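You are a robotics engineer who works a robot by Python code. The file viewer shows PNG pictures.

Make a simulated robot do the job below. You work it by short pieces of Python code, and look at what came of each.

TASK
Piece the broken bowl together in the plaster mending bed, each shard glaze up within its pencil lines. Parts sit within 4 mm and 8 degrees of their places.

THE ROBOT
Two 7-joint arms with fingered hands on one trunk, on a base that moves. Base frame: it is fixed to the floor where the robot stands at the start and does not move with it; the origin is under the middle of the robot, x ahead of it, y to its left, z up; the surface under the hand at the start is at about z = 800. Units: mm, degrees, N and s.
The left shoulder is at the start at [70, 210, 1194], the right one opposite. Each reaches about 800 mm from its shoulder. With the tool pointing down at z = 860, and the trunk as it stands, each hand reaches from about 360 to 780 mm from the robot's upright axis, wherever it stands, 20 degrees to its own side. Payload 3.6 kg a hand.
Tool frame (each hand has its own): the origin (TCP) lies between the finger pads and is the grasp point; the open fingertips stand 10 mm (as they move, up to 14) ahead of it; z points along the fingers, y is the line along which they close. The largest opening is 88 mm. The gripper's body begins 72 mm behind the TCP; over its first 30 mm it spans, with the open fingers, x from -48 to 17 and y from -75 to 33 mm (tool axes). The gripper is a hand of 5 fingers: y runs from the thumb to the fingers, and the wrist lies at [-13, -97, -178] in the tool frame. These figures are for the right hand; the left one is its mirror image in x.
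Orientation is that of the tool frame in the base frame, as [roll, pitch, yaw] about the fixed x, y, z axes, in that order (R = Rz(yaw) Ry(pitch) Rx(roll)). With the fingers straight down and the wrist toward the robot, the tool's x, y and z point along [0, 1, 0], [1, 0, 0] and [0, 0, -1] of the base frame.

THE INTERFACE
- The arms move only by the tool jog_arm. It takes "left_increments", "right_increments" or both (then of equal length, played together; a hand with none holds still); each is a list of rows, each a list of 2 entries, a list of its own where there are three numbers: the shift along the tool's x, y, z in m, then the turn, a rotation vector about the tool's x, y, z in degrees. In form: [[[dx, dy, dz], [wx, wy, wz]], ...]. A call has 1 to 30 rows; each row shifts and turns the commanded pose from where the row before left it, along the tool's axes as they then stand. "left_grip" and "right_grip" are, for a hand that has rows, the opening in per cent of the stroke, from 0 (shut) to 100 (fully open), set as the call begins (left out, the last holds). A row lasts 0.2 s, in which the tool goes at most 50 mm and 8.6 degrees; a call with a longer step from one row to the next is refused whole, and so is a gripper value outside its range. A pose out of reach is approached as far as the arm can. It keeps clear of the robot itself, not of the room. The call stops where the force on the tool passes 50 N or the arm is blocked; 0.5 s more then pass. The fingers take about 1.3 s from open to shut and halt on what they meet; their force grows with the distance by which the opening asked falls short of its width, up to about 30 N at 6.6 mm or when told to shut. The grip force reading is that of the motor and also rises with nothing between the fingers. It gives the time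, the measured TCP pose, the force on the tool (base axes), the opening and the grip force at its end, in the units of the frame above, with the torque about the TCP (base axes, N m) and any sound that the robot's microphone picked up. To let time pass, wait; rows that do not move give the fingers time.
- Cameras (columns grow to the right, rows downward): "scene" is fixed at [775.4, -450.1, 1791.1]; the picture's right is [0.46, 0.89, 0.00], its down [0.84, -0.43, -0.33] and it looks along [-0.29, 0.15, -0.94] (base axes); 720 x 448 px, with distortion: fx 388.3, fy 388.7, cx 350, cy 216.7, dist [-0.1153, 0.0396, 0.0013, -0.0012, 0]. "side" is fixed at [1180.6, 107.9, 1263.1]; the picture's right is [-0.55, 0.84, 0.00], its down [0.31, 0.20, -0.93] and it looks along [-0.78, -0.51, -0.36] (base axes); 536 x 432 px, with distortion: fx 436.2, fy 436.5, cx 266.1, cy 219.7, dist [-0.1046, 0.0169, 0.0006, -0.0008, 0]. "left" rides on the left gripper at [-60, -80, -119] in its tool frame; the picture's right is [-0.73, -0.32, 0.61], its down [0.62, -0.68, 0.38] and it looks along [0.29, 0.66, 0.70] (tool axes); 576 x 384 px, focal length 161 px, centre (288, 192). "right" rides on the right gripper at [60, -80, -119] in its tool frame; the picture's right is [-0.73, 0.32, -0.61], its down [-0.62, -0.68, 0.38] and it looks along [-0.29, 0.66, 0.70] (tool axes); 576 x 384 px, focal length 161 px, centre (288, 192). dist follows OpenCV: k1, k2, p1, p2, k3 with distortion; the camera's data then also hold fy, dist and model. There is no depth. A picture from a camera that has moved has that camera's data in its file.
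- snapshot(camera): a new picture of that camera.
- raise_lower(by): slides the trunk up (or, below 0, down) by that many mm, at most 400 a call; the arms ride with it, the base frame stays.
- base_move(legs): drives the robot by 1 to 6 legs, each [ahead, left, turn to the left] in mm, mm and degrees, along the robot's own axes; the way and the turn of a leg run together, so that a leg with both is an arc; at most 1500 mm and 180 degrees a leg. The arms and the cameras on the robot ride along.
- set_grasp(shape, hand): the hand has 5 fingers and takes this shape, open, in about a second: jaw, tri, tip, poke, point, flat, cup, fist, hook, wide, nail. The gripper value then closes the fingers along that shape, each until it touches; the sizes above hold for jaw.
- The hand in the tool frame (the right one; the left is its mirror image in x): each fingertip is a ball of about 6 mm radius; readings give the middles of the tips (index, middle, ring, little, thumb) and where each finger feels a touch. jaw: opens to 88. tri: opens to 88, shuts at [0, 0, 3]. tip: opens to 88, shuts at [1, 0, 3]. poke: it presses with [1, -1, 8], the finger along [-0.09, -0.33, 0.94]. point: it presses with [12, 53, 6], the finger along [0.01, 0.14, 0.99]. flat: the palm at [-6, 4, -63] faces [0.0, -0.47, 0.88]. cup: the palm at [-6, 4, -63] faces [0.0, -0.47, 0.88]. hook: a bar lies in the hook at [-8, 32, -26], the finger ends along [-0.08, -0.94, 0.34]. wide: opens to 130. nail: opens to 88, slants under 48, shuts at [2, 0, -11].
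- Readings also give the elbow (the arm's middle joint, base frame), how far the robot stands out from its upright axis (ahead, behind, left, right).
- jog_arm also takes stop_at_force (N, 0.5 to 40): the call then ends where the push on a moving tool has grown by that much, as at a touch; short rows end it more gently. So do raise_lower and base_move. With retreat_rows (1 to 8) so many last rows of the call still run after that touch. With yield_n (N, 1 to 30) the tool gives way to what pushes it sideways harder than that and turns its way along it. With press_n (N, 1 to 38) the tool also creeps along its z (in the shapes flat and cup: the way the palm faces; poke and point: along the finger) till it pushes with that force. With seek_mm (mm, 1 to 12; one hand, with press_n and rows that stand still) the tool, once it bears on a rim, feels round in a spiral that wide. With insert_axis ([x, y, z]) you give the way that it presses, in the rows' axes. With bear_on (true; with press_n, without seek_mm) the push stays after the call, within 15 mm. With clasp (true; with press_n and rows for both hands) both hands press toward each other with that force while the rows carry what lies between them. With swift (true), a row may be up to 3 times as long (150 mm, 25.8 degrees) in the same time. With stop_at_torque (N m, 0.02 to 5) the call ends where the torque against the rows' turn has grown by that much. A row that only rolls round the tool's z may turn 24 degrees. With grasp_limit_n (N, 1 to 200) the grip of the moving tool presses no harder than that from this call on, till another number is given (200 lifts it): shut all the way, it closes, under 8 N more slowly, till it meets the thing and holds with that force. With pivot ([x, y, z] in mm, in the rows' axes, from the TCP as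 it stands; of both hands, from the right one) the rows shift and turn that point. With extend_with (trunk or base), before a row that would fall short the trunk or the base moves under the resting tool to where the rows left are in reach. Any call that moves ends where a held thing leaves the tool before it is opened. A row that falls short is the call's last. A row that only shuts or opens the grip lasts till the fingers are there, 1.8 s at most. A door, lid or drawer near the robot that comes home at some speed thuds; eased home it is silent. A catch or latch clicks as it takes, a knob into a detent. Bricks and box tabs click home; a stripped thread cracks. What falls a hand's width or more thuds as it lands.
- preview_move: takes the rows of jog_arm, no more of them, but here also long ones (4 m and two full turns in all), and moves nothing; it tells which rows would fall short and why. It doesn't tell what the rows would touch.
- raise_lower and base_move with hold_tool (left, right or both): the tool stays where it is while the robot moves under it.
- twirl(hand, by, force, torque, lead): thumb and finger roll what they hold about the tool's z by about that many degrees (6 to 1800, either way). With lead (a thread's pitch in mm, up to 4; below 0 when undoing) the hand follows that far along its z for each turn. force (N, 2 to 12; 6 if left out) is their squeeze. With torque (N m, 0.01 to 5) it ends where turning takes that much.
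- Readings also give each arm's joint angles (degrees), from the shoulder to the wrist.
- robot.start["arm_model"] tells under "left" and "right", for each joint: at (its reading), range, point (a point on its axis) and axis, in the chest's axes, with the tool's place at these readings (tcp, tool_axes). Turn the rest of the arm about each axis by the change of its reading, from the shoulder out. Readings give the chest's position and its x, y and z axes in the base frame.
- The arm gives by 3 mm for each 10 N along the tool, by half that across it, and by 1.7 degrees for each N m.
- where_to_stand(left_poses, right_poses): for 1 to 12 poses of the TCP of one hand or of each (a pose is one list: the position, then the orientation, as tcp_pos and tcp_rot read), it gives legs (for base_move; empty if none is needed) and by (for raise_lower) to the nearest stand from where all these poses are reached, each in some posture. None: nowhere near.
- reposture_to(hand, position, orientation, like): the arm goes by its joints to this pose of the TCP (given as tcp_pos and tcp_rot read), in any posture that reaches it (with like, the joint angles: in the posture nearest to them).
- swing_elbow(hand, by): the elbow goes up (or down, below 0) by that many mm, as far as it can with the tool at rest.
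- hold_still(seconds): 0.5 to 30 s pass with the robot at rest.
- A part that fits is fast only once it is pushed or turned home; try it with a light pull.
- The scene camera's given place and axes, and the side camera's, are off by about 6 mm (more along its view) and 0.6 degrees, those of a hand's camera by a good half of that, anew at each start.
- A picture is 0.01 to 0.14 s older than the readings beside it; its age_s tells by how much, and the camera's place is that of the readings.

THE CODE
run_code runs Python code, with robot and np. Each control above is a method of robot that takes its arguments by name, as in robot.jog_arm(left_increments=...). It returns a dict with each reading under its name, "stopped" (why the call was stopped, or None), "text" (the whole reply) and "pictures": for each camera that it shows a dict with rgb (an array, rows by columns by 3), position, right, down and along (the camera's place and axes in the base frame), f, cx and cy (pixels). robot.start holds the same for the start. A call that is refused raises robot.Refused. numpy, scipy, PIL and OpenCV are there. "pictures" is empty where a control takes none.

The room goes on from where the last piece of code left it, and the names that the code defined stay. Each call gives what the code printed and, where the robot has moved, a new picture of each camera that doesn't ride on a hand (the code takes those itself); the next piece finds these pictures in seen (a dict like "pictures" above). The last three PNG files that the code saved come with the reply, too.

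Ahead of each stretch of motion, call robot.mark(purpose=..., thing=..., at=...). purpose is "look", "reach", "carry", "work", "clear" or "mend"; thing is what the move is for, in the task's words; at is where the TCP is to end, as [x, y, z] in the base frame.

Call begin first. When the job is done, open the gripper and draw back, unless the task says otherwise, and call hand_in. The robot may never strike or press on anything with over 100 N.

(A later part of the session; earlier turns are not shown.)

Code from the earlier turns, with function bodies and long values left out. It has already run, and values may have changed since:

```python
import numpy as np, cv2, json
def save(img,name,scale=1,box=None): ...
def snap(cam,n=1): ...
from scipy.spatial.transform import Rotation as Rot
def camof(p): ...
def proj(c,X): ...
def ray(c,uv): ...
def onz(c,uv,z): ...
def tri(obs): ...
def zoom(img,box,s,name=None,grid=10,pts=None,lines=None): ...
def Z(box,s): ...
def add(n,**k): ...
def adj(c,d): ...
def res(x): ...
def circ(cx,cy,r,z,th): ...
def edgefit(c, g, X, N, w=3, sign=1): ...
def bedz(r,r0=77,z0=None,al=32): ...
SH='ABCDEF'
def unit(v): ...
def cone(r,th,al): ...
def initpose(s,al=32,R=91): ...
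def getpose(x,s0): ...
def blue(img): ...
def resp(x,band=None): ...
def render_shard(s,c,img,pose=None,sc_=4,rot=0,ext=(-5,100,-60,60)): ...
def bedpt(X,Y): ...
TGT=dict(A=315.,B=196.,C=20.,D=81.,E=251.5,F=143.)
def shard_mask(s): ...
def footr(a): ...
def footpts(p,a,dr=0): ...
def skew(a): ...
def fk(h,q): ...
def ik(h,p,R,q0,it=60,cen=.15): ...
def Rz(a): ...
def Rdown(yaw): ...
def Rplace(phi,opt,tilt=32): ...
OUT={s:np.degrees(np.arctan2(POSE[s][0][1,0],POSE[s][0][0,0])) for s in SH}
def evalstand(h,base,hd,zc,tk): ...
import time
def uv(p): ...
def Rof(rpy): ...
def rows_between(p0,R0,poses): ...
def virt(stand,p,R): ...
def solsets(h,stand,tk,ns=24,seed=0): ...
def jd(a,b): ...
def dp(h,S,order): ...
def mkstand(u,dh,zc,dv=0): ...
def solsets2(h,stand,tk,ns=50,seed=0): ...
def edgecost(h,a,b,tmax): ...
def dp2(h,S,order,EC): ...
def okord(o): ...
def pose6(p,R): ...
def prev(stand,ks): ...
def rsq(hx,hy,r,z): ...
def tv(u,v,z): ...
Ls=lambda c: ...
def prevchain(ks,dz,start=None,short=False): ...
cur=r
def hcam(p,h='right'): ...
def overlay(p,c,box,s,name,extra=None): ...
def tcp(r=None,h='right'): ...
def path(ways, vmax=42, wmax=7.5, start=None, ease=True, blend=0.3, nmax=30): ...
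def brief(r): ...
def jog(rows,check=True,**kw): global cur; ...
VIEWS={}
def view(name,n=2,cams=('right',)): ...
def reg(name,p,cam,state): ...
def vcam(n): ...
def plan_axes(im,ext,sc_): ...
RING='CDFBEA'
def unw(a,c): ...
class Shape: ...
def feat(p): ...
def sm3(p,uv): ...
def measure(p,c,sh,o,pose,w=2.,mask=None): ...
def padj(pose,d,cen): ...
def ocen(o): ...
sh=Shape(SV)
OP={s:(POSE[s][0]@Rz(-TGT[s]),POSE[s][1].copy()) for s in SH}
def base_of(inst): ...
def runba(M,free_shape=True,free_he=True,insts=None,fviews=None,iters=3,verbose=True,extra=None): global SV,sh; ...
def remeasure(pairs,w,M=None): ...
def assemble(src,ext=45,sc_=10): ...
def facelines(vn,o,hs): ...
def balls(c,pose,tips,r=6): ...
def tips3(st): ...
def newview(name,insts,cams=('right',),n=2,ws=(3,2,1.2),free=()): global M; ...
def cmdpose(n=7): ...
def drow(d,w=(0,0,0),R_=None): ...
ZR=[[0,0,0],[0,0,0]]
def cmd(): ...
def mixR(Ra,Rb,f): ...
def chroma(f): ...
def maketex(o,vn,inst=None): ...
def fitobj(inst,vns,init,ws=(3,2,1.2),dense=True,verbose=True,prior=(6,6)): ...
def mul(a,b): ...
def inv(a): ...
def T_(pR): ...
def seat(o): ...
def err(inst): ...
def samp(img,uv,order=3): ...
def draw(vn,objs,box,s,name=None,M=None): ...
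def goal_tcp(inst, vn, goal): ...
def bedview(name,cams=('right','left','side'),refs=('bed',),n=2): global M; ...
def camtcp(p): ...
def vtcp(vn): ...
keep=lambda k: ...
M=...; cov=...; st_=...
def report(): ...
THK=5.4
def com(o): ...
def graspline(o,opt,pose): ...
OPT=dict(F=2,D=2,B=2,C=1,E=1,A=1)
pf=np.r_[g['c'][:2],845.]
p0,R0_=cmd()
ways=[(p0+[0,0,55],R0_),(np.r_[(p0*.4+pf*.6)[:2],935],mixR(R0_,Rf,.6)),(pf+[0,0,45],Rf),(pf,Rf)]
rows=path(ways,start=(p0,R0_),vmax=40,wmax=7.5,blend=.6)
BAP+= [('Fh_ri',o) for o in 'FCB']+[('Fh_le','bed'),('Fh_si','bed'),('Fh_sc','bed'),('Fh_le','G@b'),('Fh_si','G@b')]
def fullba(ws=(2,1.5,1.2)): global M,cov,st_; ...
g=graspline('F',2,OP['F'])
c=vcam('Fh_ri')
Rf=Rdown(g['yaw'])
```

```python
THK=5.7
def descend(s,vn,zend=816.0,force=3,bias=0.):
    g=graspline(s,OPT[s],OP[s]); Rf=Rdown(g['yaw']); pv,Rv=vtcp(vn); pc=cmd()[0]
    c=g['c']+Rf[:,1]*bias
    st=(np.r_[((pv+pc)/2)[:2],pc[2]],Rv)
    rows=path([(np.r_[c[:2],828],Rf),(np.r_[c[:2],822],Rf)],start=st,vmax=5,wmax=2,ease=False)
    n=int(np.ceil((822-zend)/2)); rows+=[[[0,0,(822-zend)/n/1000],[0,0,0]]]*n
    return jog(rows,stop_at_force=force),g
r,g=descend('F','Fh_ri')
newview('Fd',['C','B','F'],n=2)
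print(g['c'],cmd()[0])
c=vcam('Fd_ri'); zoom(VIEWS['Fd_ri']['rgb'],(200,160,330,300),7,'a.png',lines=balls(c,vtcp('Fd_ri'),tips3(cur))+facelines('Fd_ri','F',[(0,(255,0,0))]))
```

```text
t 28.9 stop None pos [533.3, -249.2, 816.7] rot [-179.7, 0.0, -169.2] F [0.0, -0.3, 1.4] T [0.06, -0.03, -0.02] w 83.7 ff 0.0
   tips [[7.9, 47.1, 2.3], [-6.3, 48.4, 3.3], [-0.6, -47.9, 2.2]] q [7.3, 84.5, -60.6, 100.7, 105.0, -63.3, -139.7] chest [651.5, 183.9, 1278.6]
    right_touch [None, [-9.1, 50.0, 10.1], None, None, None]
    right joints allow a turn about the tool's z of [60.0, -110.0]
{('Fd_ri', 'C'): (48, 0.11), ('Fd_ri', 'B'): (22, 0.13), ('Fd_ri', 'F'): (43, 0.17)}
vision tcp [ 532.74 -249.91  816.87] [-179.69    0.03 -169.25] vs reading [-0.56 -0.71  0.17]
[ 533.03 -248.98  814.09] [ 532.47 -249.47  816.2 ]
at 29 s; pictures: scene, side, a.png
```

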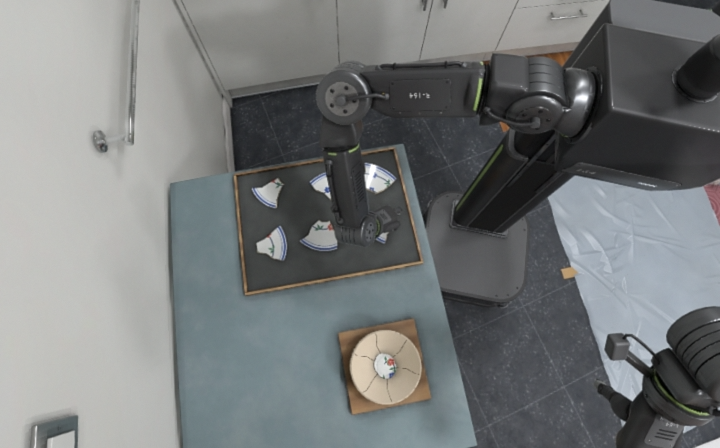

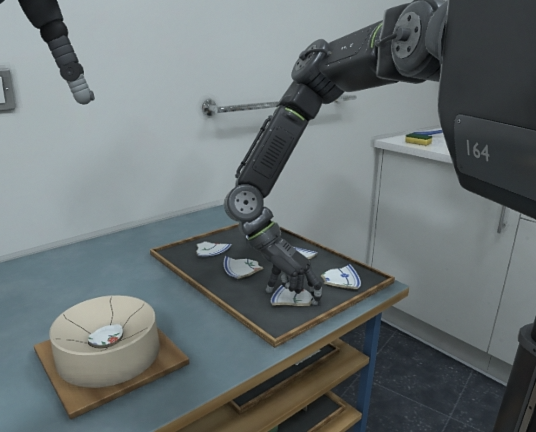

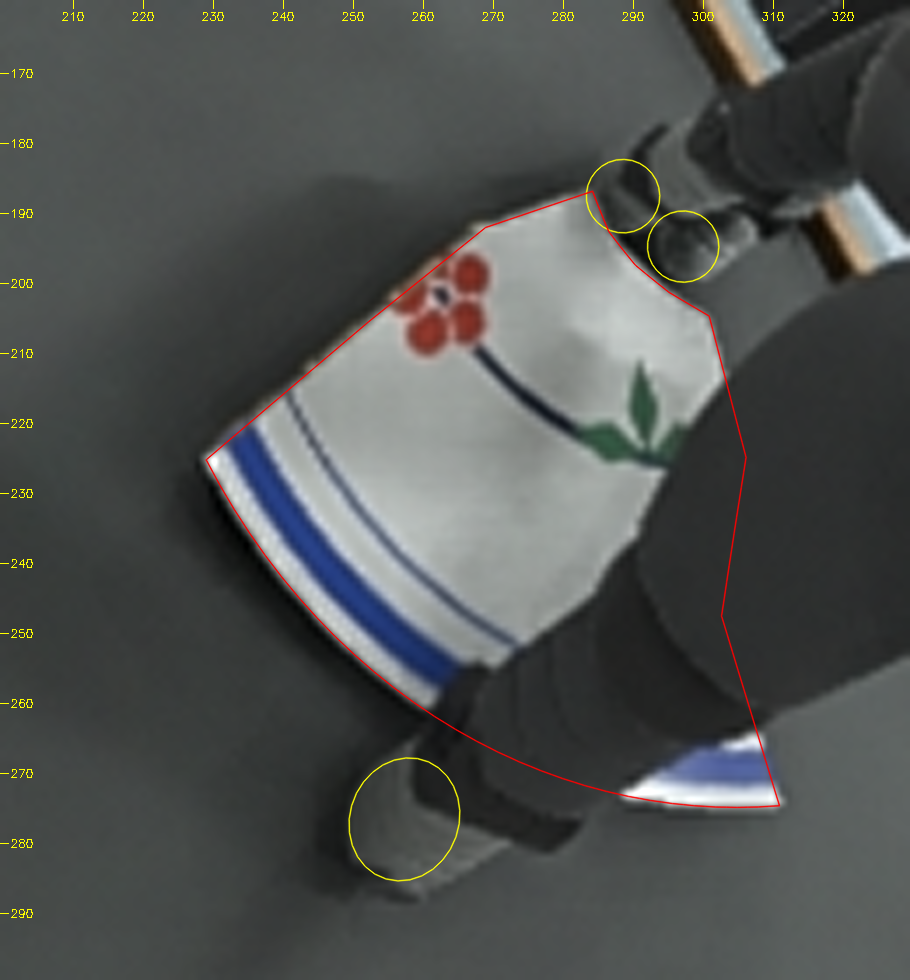

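```python
maketex('F','Fh_ri')
jog([ZR]*3,press_n=4,check=False)
jog([ZR]*5,right_grip=0,grasp_limit_n=6,press_n=3,check=False)
newview('Fg',['C','B'],n=2)
fitobj('F@g',['Fg_ri'],OP['F']); 
def moved(a,b):
    c=ocen(base_of(a)); d=OP[b][0]@c+OP[b][1]-OP[a][0]@c-OP[a][1]; Rt=tcp()[1]
    print('moved (tool axes)',Rt.T@d,'turn',Rt.T@np.degrees(Rot.from_matrix(OP[b][0]@OP[a][0].T).as_rotvec()))
moved('F','F@g')
c=vcam('Fg_ri'); zoom(VIEWS['Fg_ri']['rgb'],(200,160,330,300),7,'a.png',lines=facelines('Fg_ri','F@g',[(0,(255,0,0))]))
zoom(snap('side',3)['rgb'],(255,255,335,315),12,'b.png')
```

```text
t 29.7 stop None pos [532.3, -249.6, 816.4] rot [179.9, 0.1, -169.2] F [0.8, 0.7, 3.5] T [0.17, 0.0, 0.01] w 82.9 ff 0.1
   tips [[7.9, 47.1, 2.3], [-6.3, 48.4, 3.3], [-0.6, -47.9, 2.2]] q [7.3, 84.3, -60.6, 100.3, 105.3, -63.6, -140.0] chest [651.6, 184.2, 1278.6]
    left_mean force [-0.09, 0.16, -0.15]
    right_mean force [0.22, 0.35, 2.35]
    right_touch [None, [-9.4, 49.9, 9.3], None, None, None]
    right joints allow a turn about the tool's z of [60.0, -110.0]
t 31.4 stop None pos [532.3, -249.7, 816.4] rot [179.9, 0.1, -169.2] F [0.4, -0.7, 4.2] T [0.07, 0.02, -0.02] w 74.0 ff 5.2
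   tips [[6.9, 43.5, 4.1], [-6.9, 41.2, 2.7], [-0.5, -40.8, 2.2]] q [7.3, 84.4, -60.6, 100.3, 105.3, -63.6, -140.1] chest [651.7, 184.2, 1278.6]
    left_mean force [-0.09, 0.21, -0.03]
    right_mean force [0.04, 0.1, 3.52]
    right_touch [[9.5, 41.2, 6.2], [-8.1, 39.8, 6.9], None, None, [-0.2, -37.5, 5.0]]
    right joints allow a turn about the tool's z of [60.0, -110.0]
{('Fg_ri', 'C'): (38, 0.14), ('Fg_ri', 'B'): (23, 0.1)}
vision tcp [ 532.72 -250.05  816.47] [-179.98    0.06 -169.26] vs reading [ 0.42 -0.35  0.07]
F@g edges {'Fg_ri': 36} dense ['Fg_ri'] sd [0.06 0.16 0.28 0.24 0.23 0.13]
moved (tool axes) [-0.35 -0.09  0.97] turn [-0.61  0.47 -0.46]
at 31 s; pictures: scene, side, a.png, b.png
```

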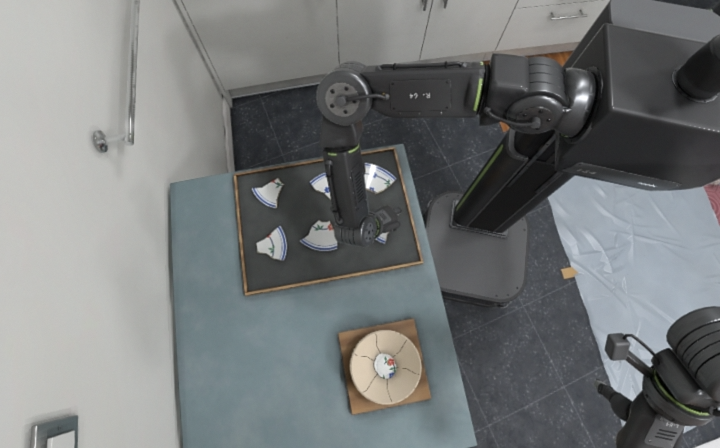

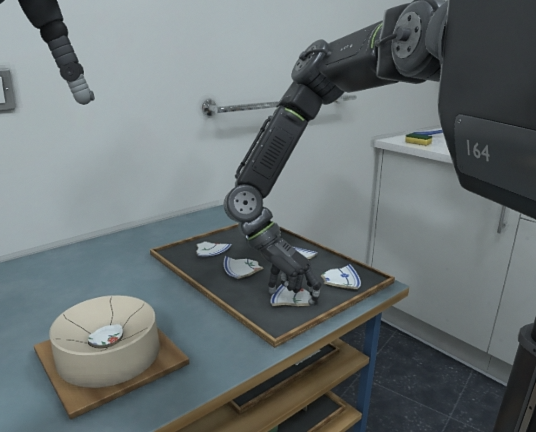

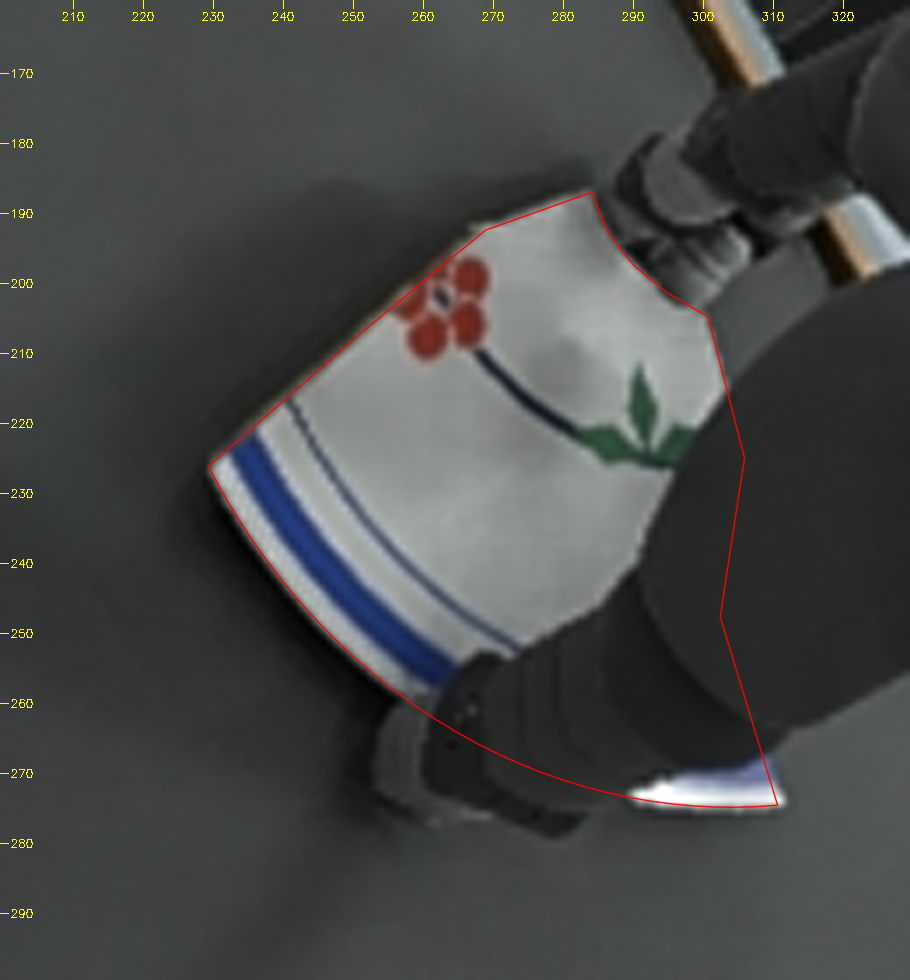

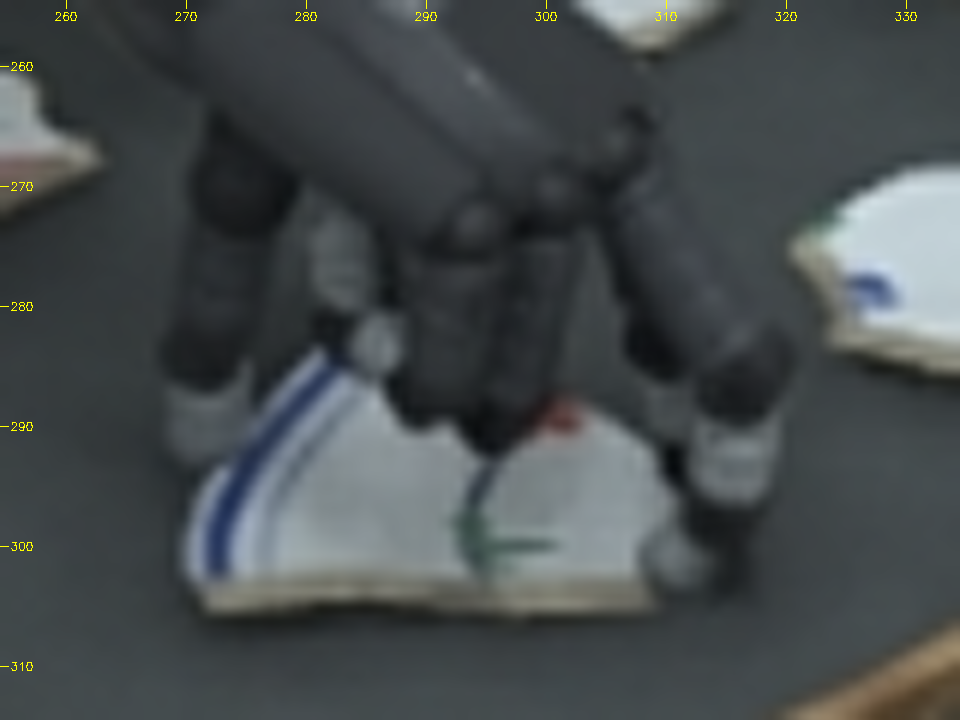

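```python
robot.mark(purpose="carry",thing="bowl shard with the red flower and leaves",at=[801,-376,870])
jog([drow([0,0,3]),drow([0,0,4]),drow([0,0,4])],check=False)
newview('Fl',['C','B'],n=2)
hg=mul(inv(T_(vtcp('Fg_ri'))),OP['F@g'])
zoom(VIEWS['Fl_ri']['rgb'],(200,160,330,300),7,'a.png')
zoom(snap('side',3)['rgb'],(255,255,335,315),12,'b.png')
```

```text
t 32.8 stop stopped in row 3 (right hand): the held thing left the tool; the commanded pose is now the measured one pos [532.8, -249.7, 825.9] rot [-179.9, 0.0, -169.1] F [0.4, 0.4, -0.3] T [0.03, 0.02, 0.0] w 56.1 ff 0.0
   tips [[7.2, 40.3, 3.1], [-7.2, 30.8, 3.6], [0.0, -32.7, 3.5]] q [7.3, 85.9, -60.3, 102.2, 105.6, -63.5, -139.3] chest [651.4, 183.9, 1278.6]
    right joints allow a turn about the tool's z of [60.0, -110.0]
    stopped in row 3 (right hand) the held thing left the tool; the commanded pose is now the measured one
{('Fl_ri', 'C'): (42, 0.12), ('Fl_ri', 'B'): (22, 0.17)}
vision tcp [ 533.25 -249.31  825.29] [-179.81    0.01 -169.22] vs reading [ 0.45  0.39 -0.61]
at 34 s; pictures: scene, side, a.png, b.png
```

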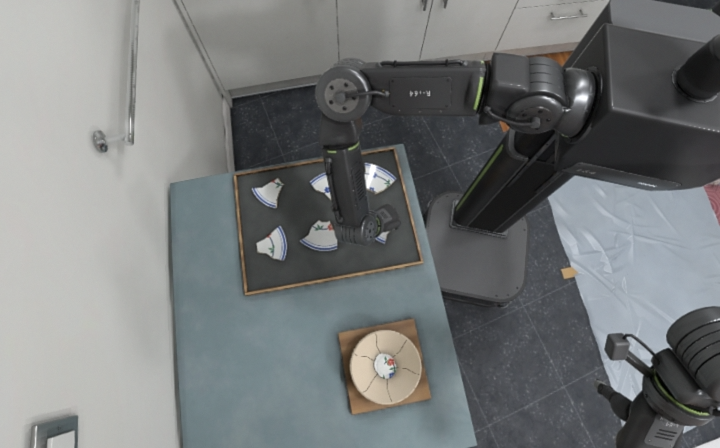

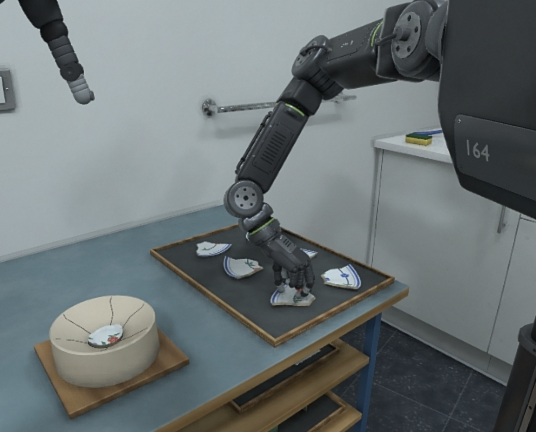

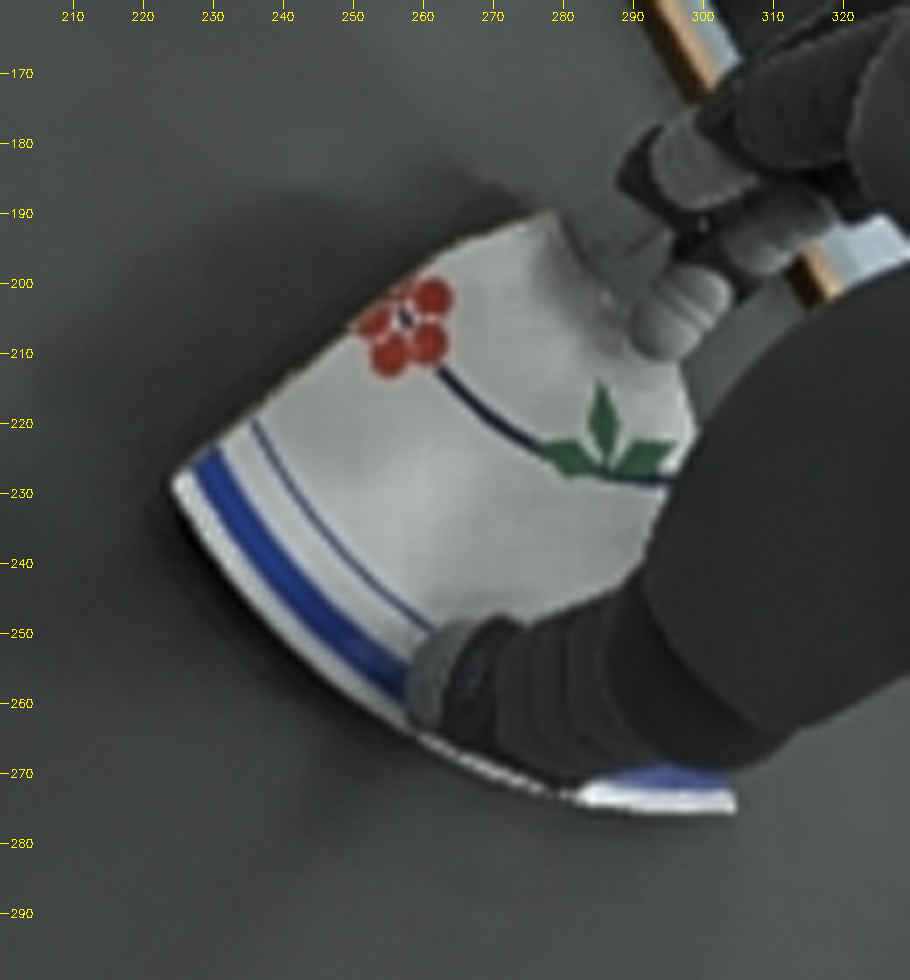

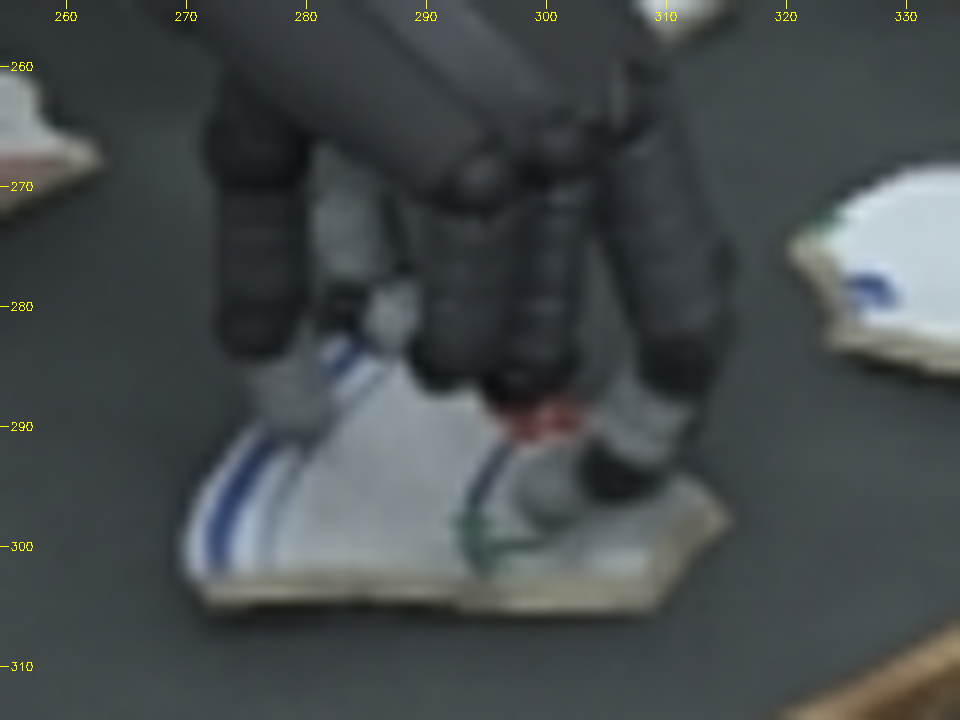

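```python
print(robot.snapshot(camera='right')['text'])
src4=r'''
def solid(o,pose):
    ol=sh.outline(o,.5); P=np.vstack([ol-[0,0,THK*f] for f in np.linspace(0,1,12)]); return P@pose[0].T+pose[1]
def trayz(o,pose):
    return (cone(58,np.radians(TGT[o]),sh.al)@pose[0].T+pose[1])[2]-THK*np.cos(np.radians(sh.al))
def contact(Q,xs,h,r,sg):
    # Q in grasp axes (x lateral,y closing,z up from the tray); ball comes from side sg
    Q=Q[abs(Q[:,2]-h)<r]; d2=r*r-(Q[None,:,0]-xs[:,None])**2-(Q[None,:,2]-h)**2
    v=np.where(d2>0,sg*Q[None,:,1]+np.sqrt(np.maximum(d2,0)),-1e3); k=v.argmax(1); y=sg*v.max(1)
    cen=np.stack([xs,y,np.full(len(xs),h)],1); n=(Q[k]-cen)/r
    return cen,Q[k],n,v.max(1)>-500
def needmu(P,N,C,Gs,F=6.,W=.55):
    # P,N: (n,3,3) contacts (finger,finger,thumb); returns worst angle
    n=len(P); A=np.zeros((n,8,9))
    for i in range(3):
        A[:,:3,3*i:3*i+3]=np.eye(3); d=P[:,i]-C
        A[:,3,3*i+1]=-d[:,2];A[:,3,3*i+2]=d[:,1];A[:,4,3*i]=d[:,2];A[:,4,3*i+2]=-d[:,0];A[:,5,3*i]=-d[:,1];A[:,5,3*i+1]=d[:,0]
    A[:,6,1]=1;A[:,7,4]=1
    Ai=np.linalg.pinv(A); nul=np.linalg.svd(A)[2][:,-1]
    worst=np.zeros(n)
    for g in Gs:
        f=Ai@np.r_[-W*np.array(g),0,0,0,-F/2,-F/2]; best=np.full(n,180.)
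        for a in (-.8,-.4,0,.4,.8):
            ff=(f+a*nul).reshape(n,3,3); ang=np.degrees(np.arccos(np.clip((ff*N).sum(2)/np.linalg.norm(ff,axis=2),-1,1))).max(1); best=np.minimum(best,ang)
        worst=np.maximum(worst,best)
    return worst
def scan(o,pose,yaws,hs=((6.8,6.8),(8.3,8.3),(8.3,6.8),(6.8,8.3),(9.8,9.8),(9.8,8.3),(8.3,9.8)),F=6.):
    Pw=solid(o,pose); z0=trayz(o,pose); Cw=pose[0]@com(o)[0]+pose[1]; out=[]
    gb=-pose[0][:,2]; xs=np.arange(-40,40.1,.5); off=15
    for yaw in yaws:
        Rg=Rz(yaw-90); Q=(Pw-[Cw[0],Cw[1],z0])@Rg; C=np.array([0,0,Cw[2]-z0]); Gs=[[0,0,-1],Rg.T@gb]
        H=sorted(set(np.ravel(hs))); cf={h:contact(Q,xs,h,4.9,1) for h in H}; ct={h:contact(Q,xs,h,5.0,-1) for h in H}
        for hf,ht in hs:
            i=np.arange(off,len(xs)-off); f,t=cf[hf],ct[ht]; ok=f[3][i-off]&f[3][i+off]&t[3][i]
            P=np.stack([f[1][i-off],f[1][i+off],t[1][i]],1); N=np.stack([f[2][i-off],f[2][i+off],t[2][i]],1)
            ang=np.full(len(i),180.)
            if ok.any(): ang[ok]=needmu(P[ok],N[ok],C,Gs,F)
            y1,y2,y3=f[0][i-off,1],f[0][i+off,1],t[0][i,1]; span=np.maximum(y1,y2)-y3
            ang[(span>91)|(abs(y1-y2)>9)]=180
            from scipy.ndimage import maximum_filter1d
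            rob=maximum_filter1d(ang,7,mode='constant',cval=180)
            for k in np.where(rob<50)[0]:
                cen=np.array([f[0][i[k]-off],f[0][i[k]+off],t[0][i[k]]])@Rg.T+[Cw[0],Cw[1],z0]
                out.append(dict(yaw=yaw,x=xs[i[k]],hf=hf,ht=ht,ang=ang[k],rob=rob[k],span=span[k],cen=cen,cb=(cen-pose[1])@pose[0]))
    return out
'''
exec(src4)
t0=time.time(); SC={}
for s in 'FDBCEA':
    o_=np.degrees(np.arctan2(*(OP[s][0]@cone(1,np.radians(TGT[s]),sh.al))[1::-1])); OUT[s]=o_
    SC[s]=scan(s,OP[s],o_+np.arange(-180,180,5))
    print(s,'out',round(o_))
    for rel in range(-180,180,15):
        c_=[g for g in SC[s] if abs((g['yaw']-o_-rel+180)%360-180)<8]
        if c_:
            g=min(c_,key=lambda g:g['rob']); cb=g['cb']
            if g['rob']<40: print('   rel',round(g['yaw']-o_),'x',g['x'],'h',g['hf'],g['ht'],'ang',round(g['ang']),'rob',round(g['rob']),'span',round(g['span']),'r',np.hypot(cb[:,0],cb[:,1]).round(),'th',((np.degrees(np.arctan2(cb[:,1],cb[:,0]))-TGT[s]+180)%360-180).round())
print(time.time()-t0)
```

```text
rel 50 x -11.5 h 6.8 8.3 ang 30 rob 32 span 91 r [94. 95. 38.] th [ 35.  26. -33.]
   rel 55 x -7.0 h 6.8 6.8 ang 28 rob 28 span 89 r [94. 95. 45.] th [ 35.  26. -31.]
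   rel 95 x -31.0 h 8.3 6.8 ang 34 rob 35 span 45 r [31. 44. 42.] th [ 36.  32. -32.]
   rel 105 x -2.0 h 6.8 6.8 ang 33 rob 34 span 86 r [54. 68. 83.] th [ 33.  35. -34.]
   rel 115 x -0.5 h 6.8 6.8 ang 26 rob 28 span 90 r [50. 64. 94.] th [ 32.  34. -32.]
   rel 135 x 3.0 h 6.8 6.8 ang 29 rob 29 span 82 r [42. 56. 94.] th [ 33.  33. -18.]
   rel 145 x 5.5 h 6.8 6.8 ang 32 rob 33 span 80 r [38. 53. 93.] th [ 34.  33. -11.]
   rel 170 x -3.5 h 6.8 6.8 ang 37 rob 38 span 90 r [19. 22. 93.] th [-7. 37. -6.]
B out -176
   rel 175 x -0.5 h 6.8 6.8 ang 35 rob 36 span 87 r [25. 22. 93.] th [-11.  29.  -3.]
   rel -170 x 3.0 h 6.8 6.8 ang 37 rob 39 span 86 r [25. 22. 93.] th [-32.   6.   6.]
   rel -145 x -9.5 h 6.8 6.8 ang 38 rob 39 span 70 r [59. 45. 93.] th [-30. -27.   8.]
   rel -130 x 0.5 h 6.8 8.3 ang 27 rob 31 span 81 r [57. 43. 94.] th [-29. -28.  23.]
   rel -115 x 1.0 h 6.8 6.8 ang 29 rob 29 span 74 r [64. 50. 84.] th [-31. -27.  26.]
   rel -100 x -18.0 h 8.3 6.8 ang 18 rob 19 span 78 r [86. 74. 91.] th [-27. -30.  25.]
   rel -90 x -11.0 h 8.3 6.8 ang 13 rob 14 span 76 r [86. 74. 80.] th [-27. -30.  28.]
   rel -80 x -12.5 h 8.3 6.8 ang 19 rob 21 span 79 r [93. 80. 76.] th [-25. -28.  29.]
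   rel -65 x -1.5 h 6.8 6.8 ang 29 rob 30 span 79 r [94. 81. 59.] th [-25. -28.  29.]
   rel -50 x -2.5 h 6.8 6.8 ang 29 rob 30 span 78 r [94. 93. 52.] th [-16. -25.  28.]
   rel -35 x -6.0 h 6.8 6.8 ang 32 rob 33 span 72 r [93. 94. 49.] th [ -6. -16.  26.]
   rel -10 x 11.0 h 6.8 6.8 ang 35 rob 36 span 80 r [93. 94. 24.] th [ -6. -16.  -9.]
   rel 0 x 3.0 h 6.8 6.8 ang 34 rob 35 span 80 r [93. 93. 24.] th [ 3. -7. -8.]
   rel 20 x -15.5 h 6.8 6.8 ang 33 rob 33 span 83 r [95. 93. 23.] th [22. 13. -0.]
   rel 25 x -6.5 h 6.8 8.3 ang 31 rob 35 span 90 r [94. 93. 26.] th [ 19.   9. -34.]
   rel 45 x 2.0 h 6.8 6.8 ang 26 rob 30 span 77 r [94. 93. 50.] th [ 23.  13. -27.]
   rel 65 x -4.5 h 8.3 8.3 ang 30 rob 30 span 73 r [74. 87. 53.] th [ 30.  26. -28.]
   rel 80 x 12.0 h 6.8 6.8 ang 17 rob 19 span 78 r [80. 92. 76.] th [ 28.  24. -30.]
   rel 90 x 9.0 h 8.3 8.3 ang 10 rob 13 span 76 r [72. 83. 78.] th [ 30.  27. -29.]
   rel 100 x 18.5 h 8.3 6.8 ang 17 rob 19 span 79 r [74. 86. 93.] th [ 29.  26. -26.]
   rel 125 x 0.0 h 6.8 6.8 ang 26 rob 29 span 79 r [46. 59. 94.] th [ 26.  29. -25.]
   rel 135 x 3.5 h 6.8 6.8 ang 30 rob 31 span 75 r [44. 58. 94.] th [ 26.  29. -18.]
   rel 145 x 5.5 h 6.8 6.8 ang 34 rob 38 span 75 r [40. 55. 93.] th [ 27.  28. -11.]
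   rel 170 x -4.0 h 6.8 6.8 ang 37 rob 38 span 88 r [25. 23. 93.] th [-10.  31.  -7.]
C out 125
   rel -175 x -2.5 h 6.8 6.8 ang 36 rob 36 span 89 r [25. 23. 92.] th [-46.  -6.  -2.]
   rel -170 x -0.5 h 6.8 6.8 ang 33 rob 35 span 90 r [27. 23. 93.] th [-49. -10.   2.]
   rel -150 x -5.0 h 8.3 6.8 ang 31 rob 33 span 90 r [47. 33. 93.] th [-49. -49.   8.]
   rel -140 x -6.5 h 8.3 6.8 ang 31 rob 35 span 90 r [55. 42. 94.] th [-47. -49.  13.]
   rel -115 x 22.5 h 6.8 8.3 ang 36 rob 37 span 76 r [47. 32. 64.] th [-49. -49.  35.]
   rel -100 x 10.0 h 6.8 6.8 ang 23 rob 24 span 85 r [68. 54. 68.] th [-44. -48.  34.]
   rel -95 x 6.5 h 6.8 6.8 ang 19 rob 21 span 87 r [74. 61. 67.] th [-43. -46.  34.]
   rel -80 x 10.0 h 6.8 8.3 ang 33 rob 36 span 90 r [82. 68. 55.] th [-40. -44.  38.]
   rel -40 x -10.0 h 6.8 6.8 ang 36 rob 39 span 90 r [92. 94. 48.] th [ -9. -19.  42.]
   rel -30 x -9.0 h 6.8 6.8 ang 34 rob 36 span 89 r [92. 93. 39.] th [ -5. -15.  43.]
   rel -10 x 6.5 h 6.8 6.8 ang 35 rob 36 span 82 r [92. 93. 23.] th [ -6. -15.  -8.]
   rel 0 x -0.5 h 6.8 6.8 ang 34 rob 34 span 82 r [93. 92. 23.] th [ 3. -7. -9.]
   rel 10 x -11.5 h 6.8 6.8 ang 33 rob 34 span 83 r [94. 93. 22.] th [14.  5.  1.]
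   rel 25 x 6.5 h 6.8 6.8 ang 33 rob 35 span 90 r [93. 92. 38.] th [ 10.  -0. -49.]
   rel 80 x -16.0 h 9.8 8.3 ang 26 rob 27 span 80 r [54. 67. 55.] th [ 39.  34. -48.]
   rel 95 x -7.0 h 6.8 6.8 ang 22 rob 23 span 87 r [55. 67. 74.] th [ 38.  34. -43.]
   rel 100 x -12.5 h 8.3 6.8 ang 27 rob 28 span 85 r [48. 59. 73.] th [ 42.  37. -43.]
   rel 140 x 7.5 h 6.8 6.8 ang 34 rob 37 span 90 r [38. 53. 93.] th [ 43.  40. -16.]
   rel 150 x 7.5 h 8.3 6.8 ang 35 rob 36 span 90 r [30. 45. 93.] th [ 44.  43. -11.]
E out -38
   rel -175 x -2.0 h 6.8 6.8 ang 35 rob 37 span 88 r [21. 19. 93.] th [-31.  13.   3.]
   rel -170 x -3.5 h 6.8 6.8 ang 38 rob 38 span 90 r [25. 20. 92.] th [-43.  -3.   4.]
   rel -150 x -8.0 h 6.8 6.8 ang 33 rob 35 span 89 r [47. 32. 93.] th [-42. -43.  10.]
   rel -140 x -7.0 h 6.8 6.8 ang 36 rob 36 span 89 r [53. 39. 93.] th [-39. -43.  16.]
   rel -115 x 16.0 h 8.3 9.8 ang 36 rob 36 span 88 r [48. 34. 78.] th [-42. -43.  40.]
   rel -100 x 11.5 h 6.8 6.8 ang 21 rob 23 span 85 r [61. 49. 73.] th [-35. -42.  42.]
   rel -95 x 7.0 h 6.8 6.8 ang 18 rob 19 span 86 r [67. 55. 74.] th [-33. -38.  42.]
   rel -75 x 23.0 h 6.8 6.8 ang 30 rob 31 span 71 r [65. 52. 43.] th [-34. -40.  45.]
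   rel -40 x -4.0 h 6.8 8.3 ang 34 rob 34 span 90 r [94. 95. 45.] th [-10. -20.  44.]
   rel -35 x -3.5 h 6.8 6.8 ang 31 rob 32 span 90 r [93. 94. 42.] th [ -7. -17.  45.]
   rel -10 x 12.5 h 6.8 6.8 ang 36 rob 37 span 86 r [93. 94. 20.] th [ -6. -15.  -6.]
   rel 5 x 1.0 h 6.8 6.8 ang 34 rob 35 span 86 r [93. 93. 20.] th [ 8. -1. -6.]
   rel 10 x -9.5 h 6.8 6.8 ang 35 rob 36 span 86 r [93. 92. 19.] th [17.  7. 13.]
   rel 30 x 7.0 h 6.8 6.8 ang 33 rob 35 span 89 r [93. 92. 38.] th [ 16.   6. -43.]
   rel 40 x 7.5 h 6.8 8.3 ang 35 rob 38 span 90 r [94. 93. 46.] th [ 21.  10. -42.]
   rel 80 x -3.5 h 6.8 8.3 ang 23 rob 24 span 90 r [74. 86. 60.] th [ 42.  38. -36.]
   rel 85 x -2.5 h 6.8 6.8 ang 19 rob 19 span 89 r [71. 83. 65.] th [ 43.  39. -34.]
   rel 105 x -16.0 h 6.8 6.8 ang 32 rob 33 span 77 r [43. 57. 64.] th [ 44.  44. -34.]
   rel 115 x -24.5 h 8.3 6.8 ang 36 rob 37 span 68 r [28. 42. 62.] th [ 46.  45. -35.]
   rel 140 x 3.0 h 8.3 6.8 ang 28 rob 29 span 90 r [37. 51. 94.] th [ 45.  44. -16.]
   rel 145 x 3.0 h 8.3 6.8 ang 27 rob 30 span 90 r [34. 48. 94.] th [ 45.  44. -13.]
A out -66
   rel 175 x 1.0 h 6.8 6.8 ang 36 rob 36 span 85 r [21. 24. 93.] th [-7. 31. -2.]
   rel -130 x 5.5 h 8.3 9.8 ang 30 rob 32 span 89 r [51. 37. 94.] th [-30. -34.  27.]
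   rel -115 x 0.5 h 8.3 6.8 ang 17 rob 21 span 85 r [62. 50. 94.] th [-28. -31.  32.]
   rel -100 x 25.5 h 6.8 6.8 ang 29 rob 30 span 46 r [48. 35. 47.] th [-31. -34.  28.]
   rel -90 x 22.0 h 8.3 6.8 ang 27 rob 28 span 49 r [55. 41. 47.] th [-29. -33.  28.]
   rel -80 x 16.5 h 6.8 6.8 ang 35 rob 35 span 55 r [65. 51. 49.] th [-28. -30.  27.]
   rel -55 x 3.5 h 8.3 6.8 ang 25 rob 27 span 83 r [94. 93. 49.] th [-23. -33.  27.]
   rel -50 x 6.0 h 8.3 6.8 ang 31 rob 33 span 86 r [94. 94. 44.] th [-22. -32.  29.]
   rel -35 x -8.5 h 6.8 6.8 ang 33 rob 34 span 71 r [93. 94. 50.] th [ -4. -15.  27.]
   rel -15 x 13.0 h 6.8 6.8 ang 33 rob 33 span 85 r [93. 94. 21.] th [-10. -19.  -3.]
   rel 5 x -16.0 h 6.8 8.3 ang 34 rob 35 span 83 r [94. 93. 24.] th [16.  7. 30.]
   rel 10 x -19.0 h 6.8 8.3 ang 36 rob 36 span 82 r [94. 93. 23.] th [20. 11. 28.]
   rel 35 x -4.5 h 6.8 6.8 ang 37 rob 38 span 88 r [95. 94. 36.] th [ 22.  13. -34.]
   rel 50 x -7.0 h 6.8 6.8 ang 26 rob 30 span 88 r [94. 95. 43.] th [ 31.  22. -32.]
   rel 55 x -3.0 h 6.8 6.8 ang 25 rob 28 span 86 r [93. 95. 50.] th [ 32.  23. -31.]
   rel 90 x -29.5 h 6.8 6.8 ang 29 rob 29 span 45 r [35. 47. 42.] th [ 32.  27. -32.]
   rel 100 x -14.0 h 6.8 6.8 ang 28 rob 29 span 56 r [44. 58. 60.] th [ 28.  28. -28.]
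   rel 115 x -1.5 h 6.8 6.8 ang 23 rob 23 span 85 r [49. 62. 94.] th [ 27.  29. -32.]
   rel 130 x 0.0 h 6.8 8.3 ang 28 rob 30 span 82 r [43. 57. 94.] th [ 29.  28. -23.]
   rel 145 x -12.0 h 6.8 6.8 ang 36 rob 39 span 90 r [23. 36. 95.] th [ 23.  32. -23.]
   rel 165 x -5.0 h 6.8 6.8 ang 35 rob 38 span 88 r [21. 26. 93.] th [-2. 35. -9.]
52.95941162109375
at 35 s; pictures: none, as the robot has not moved
```

```python
def showg(s,g):
    cb=g['cb']; print('  ',s,'rel',round((g['yaw']-OUT[s]+180)%360-180),'yaw',round(g['yaw']),'x',g['x'],'h',g['hf'],g['ht'],'ang',round(g['ang']),'rob',round(g['rob']),'span',round(g['span']),'r',np.hypot(cb[:,0],cb[:,1]).round(),'th',((np.degrees(np.arctan2(cb[:,1],cb[:,0]))-TGT[s]+180)%360-180).round())
for s in 'FD':
    for rel in range(-180,180,10):
        c_=[g for g in SC[s] if abs((g['yaw']-OUT[s]-rel+180)%360-180)<6]
        if c_:
            g=min(c_,key=lambda g:g['rob'])
            if g['rob']<34: showg(s,g)
r=robot.preview_move(right_increments=[ZR]); print(r['text'])
p=snap('right',1); zoom(p['rgb'],(200,160,330,300),6,'a.png')
```

```text
F rel -135 yaw -212 x -2.5 h 8.3 6.8 ang 31 rob 32 span 90 r [54. 40. 94.] th [-40. -43.  19.]
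   F rel -135 yaw -212 x -2.5 h 8.3 6.8 ang 31 rob 32 span 90 r [54. 40. 94.] th [-40. -43.  19.]
   F rel -115 yaw -192 x 15.5 h 6.8 6.8 ang 34 rob 34 span 71 r [51. 37. 68.] th [-41. -43.  30.]
   F rel -105 yaw -182 x 10.5 h 6.8 8.3 ang 23 rob 25 span 71 r [60. 48. 66.] th [-38. -42.  31.]
   F rel -95 yaw -172 x 4.5 h 9.8 8.3 ang 18 rob 19 span 74 r [69. 56. 66.] th [-36. -39.  31.]
   F rel -95 yaw -172 x 4.5 h 9.8 8.3 ang 18 rob 19 span 74 r [69. 56. 66.] th [-36. -39.  31.]
   F rel -85 yaw -162 x 1.0 h 8.3 6.8 ang 26 rob 27 span 79 r [79. 66. 65.] th [-34. -36.  31.]
   F rel -75 yaw -152 x -7.5 h 9.8 8.3 ang 27 rob 27 span 87 r [94. 80. 66.] th [-31. -33.  31.]
   F rel -45 yaw -122 x -3.5 h 6.8 8.3 ang 32 rob 33 span 89 r [94. 95. 46.] th [-15. -25.  38.]
   F rel -40 yaw -117 x -4.0 h 6.8 8.3 ang 30 rob 31 span 88 r [93. 94. 43.] th [-12. -22.  38.]
   F rel -35 yaw -112 x 1.0 h 6.8 8.3 ang 31 rob 31 span 90 r [93. 95. 35.] th [-13. -22.  38.]
   F rel 35 yaw -42 x 3.0 h 6.8 6.8 ang 31 rob 32 span 90 r [94. 93. 42.] th [ 18.   8. -43.]
   F rel 35 yaw -42 x 3.0 h 6.8 6.8 ang 31 rob 32 span 90 r [94. 93. 42.] th [ 18.   8. -43.]
   F rel 75 yaw -2 x -17.5 h 6.8 6.8 ang 28 rob 28 span 71 r [55. 67. 48.] th [ 36.  30. -42.]
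   F rel 85 yaw 8 x -11.5 h 8.3 9.8 ang 18 rob 20 span 71 r [54. 66. 57.] th [ 36.  31. -39.]
   F rel 85 yaw 8 x -11.5 h 8.3 9.8 ang 18 rob 20 span 71 r [54. 66. 57.] th [ 36.  31. -39.]
   F rel 105 yaw 28 x 12.0 h 8.3 6.8 ang 21 rob 24 span 89 r [63. 77. 93.] th [ 32.  31. -31.]
   F rel 110 yaw 33 x 8.0 h 8.3 6.8 ang 19 rob 23 span 88 r [58. 70. 93.] th [ 34.  30. -31.]
   F rel 135 yaw 58 x -1.0 h 9.8 8.3 ang 28 rob 30 span 90 r [35. 48. 94.] th [ 38.  38. -23.]
   F rel 135 yaw 58 x -1.0 h 9.8 8.3 ang 28 rob 30 span 90 r [35. 48. 94.] th [ 38.  38. -23.]
   F rel 145 yaw 68 x 2.0 h 8.3 6.8 ang 29 rob 33 span 88 r [31. 45. 94.] th [ 38.  38. -16.]
   D rel -135 yaw -64 x -2.5 h 8.3 6.8 ang 29 rob 30 span 82 r [55. 41. 94.] th [-33. -32.  19.]
   D rel -135 yaw -64 x -2.5 h 8.3 6.8 ang 29 rob 30 span 82 r [55. 41. 94.] th [-33. -32.  19.]
   D rel -125 yaw -54 x -1.5 h 6.8 8.3 ang 32 rob 33 span 86 r [60. 46. 95.] th [-35. -31.  26.]
   D rel -95 yaw -24 x 30.5 h 6.8 6.8 ang 31 rob 33 span 46 r [45. 32. 42.] th [-31. -35.  33.]
   D rel -95 yaw -24 x 30.5 h 6.8 6.8 ang 31 rob 33 span 46 r [45. 32. 42.] th [-31. -35.  33.]
   D rel -75 yaw -4 x -2.5 h 6.8 8.3 ang 30 rob 34 span 90 r [94. 80. 65.] th [-31. -34.  34.]
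   D rel -75 yaw -4 x -2.5 h 6.8 8.3 ang 30 rob 34 span 90 r [94. 80. 65.] th [-31. -34.  34.]
   D rel -55 yaw 16 x 2.0 h 6.8 8.3 ang 28 rob 29 span 87 r [95. 94. 49.] th [-22. -32.  32.]
   D rel -55 yaw 16 x 2.0 h 6.8 8.3 ang 28 rob 29 span 87 r [95. 94. 49.] th [-22. -32.  32.]
   D rel -40 yaw 31 x -1.5 h 6.8 6.8 ang 33 rob 33 span 82 r [93. 95. 45.] th [-11. -21.  32.]
   D rel 40 yaw 111 x 5.0 h 6.8 6.8 ang 32 rob 34 span 79 r [94. 93. 48.] th [ 20.   9. -31.]
   D rel 55 yaw 126 x -7.0 h 6.8 6.8 ang 28 rob 28 span 89 r [94. 95. 45.] th [ 35.  26. -31.]
   D rel 55 yaw 126 x -7.0 h 6.8 6.8 ang 28 rob 28 span 89 r [94. 95. 45.] th [ 35.  26. -31.]
   D rel 105 yaw 176 x -2.0 h 6.8 6.8 ang 33 rob 34 span 86 r [54. 68. 83.] th [ 33.  35. -34.]
   D rel 115 yaw 186 x -0.5 h 6.8 6.8 ang 26 rob 28 span 90 r [50. 64. 94.] th [ 32.  34. -32.]
   D rel 115 yaw 186 x -0.5 h 6.8 6.8 ang 26 rob 28 span 90 r [50. 64. 94.] th [ 32.  34. -32.]
   D rel 135 yaw 206 x 3.0 h 6.8 6.8 ang 29 rob 29 span 82 r [42. 56. 94.] th [ 33.  33. -18.]
   D rel 135 yaw 206 x 3.0 h 6.8 6.8 ang 29 rob 29 span 82 r [42. 56. 94.] th [ 33.  33. -18.]
   D rel 145 yaw 216 x 5.5 h 6.8 6.8 ang 32 rob 33 span 80 r [38. 53. 93.] th [ 34.  33. -11.]
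every row is in reach
right fingertips at the last pose, as now bent (base frame): [[524.0, -239.0, 820.0], [539.0, -245.0, 820.0], [555.0, -251.0, 871.0], [564.0, -250.0, 876.0], [535.0, -259.0, 821.0]]
at 35 s; pictures: scene, side, a.png
```

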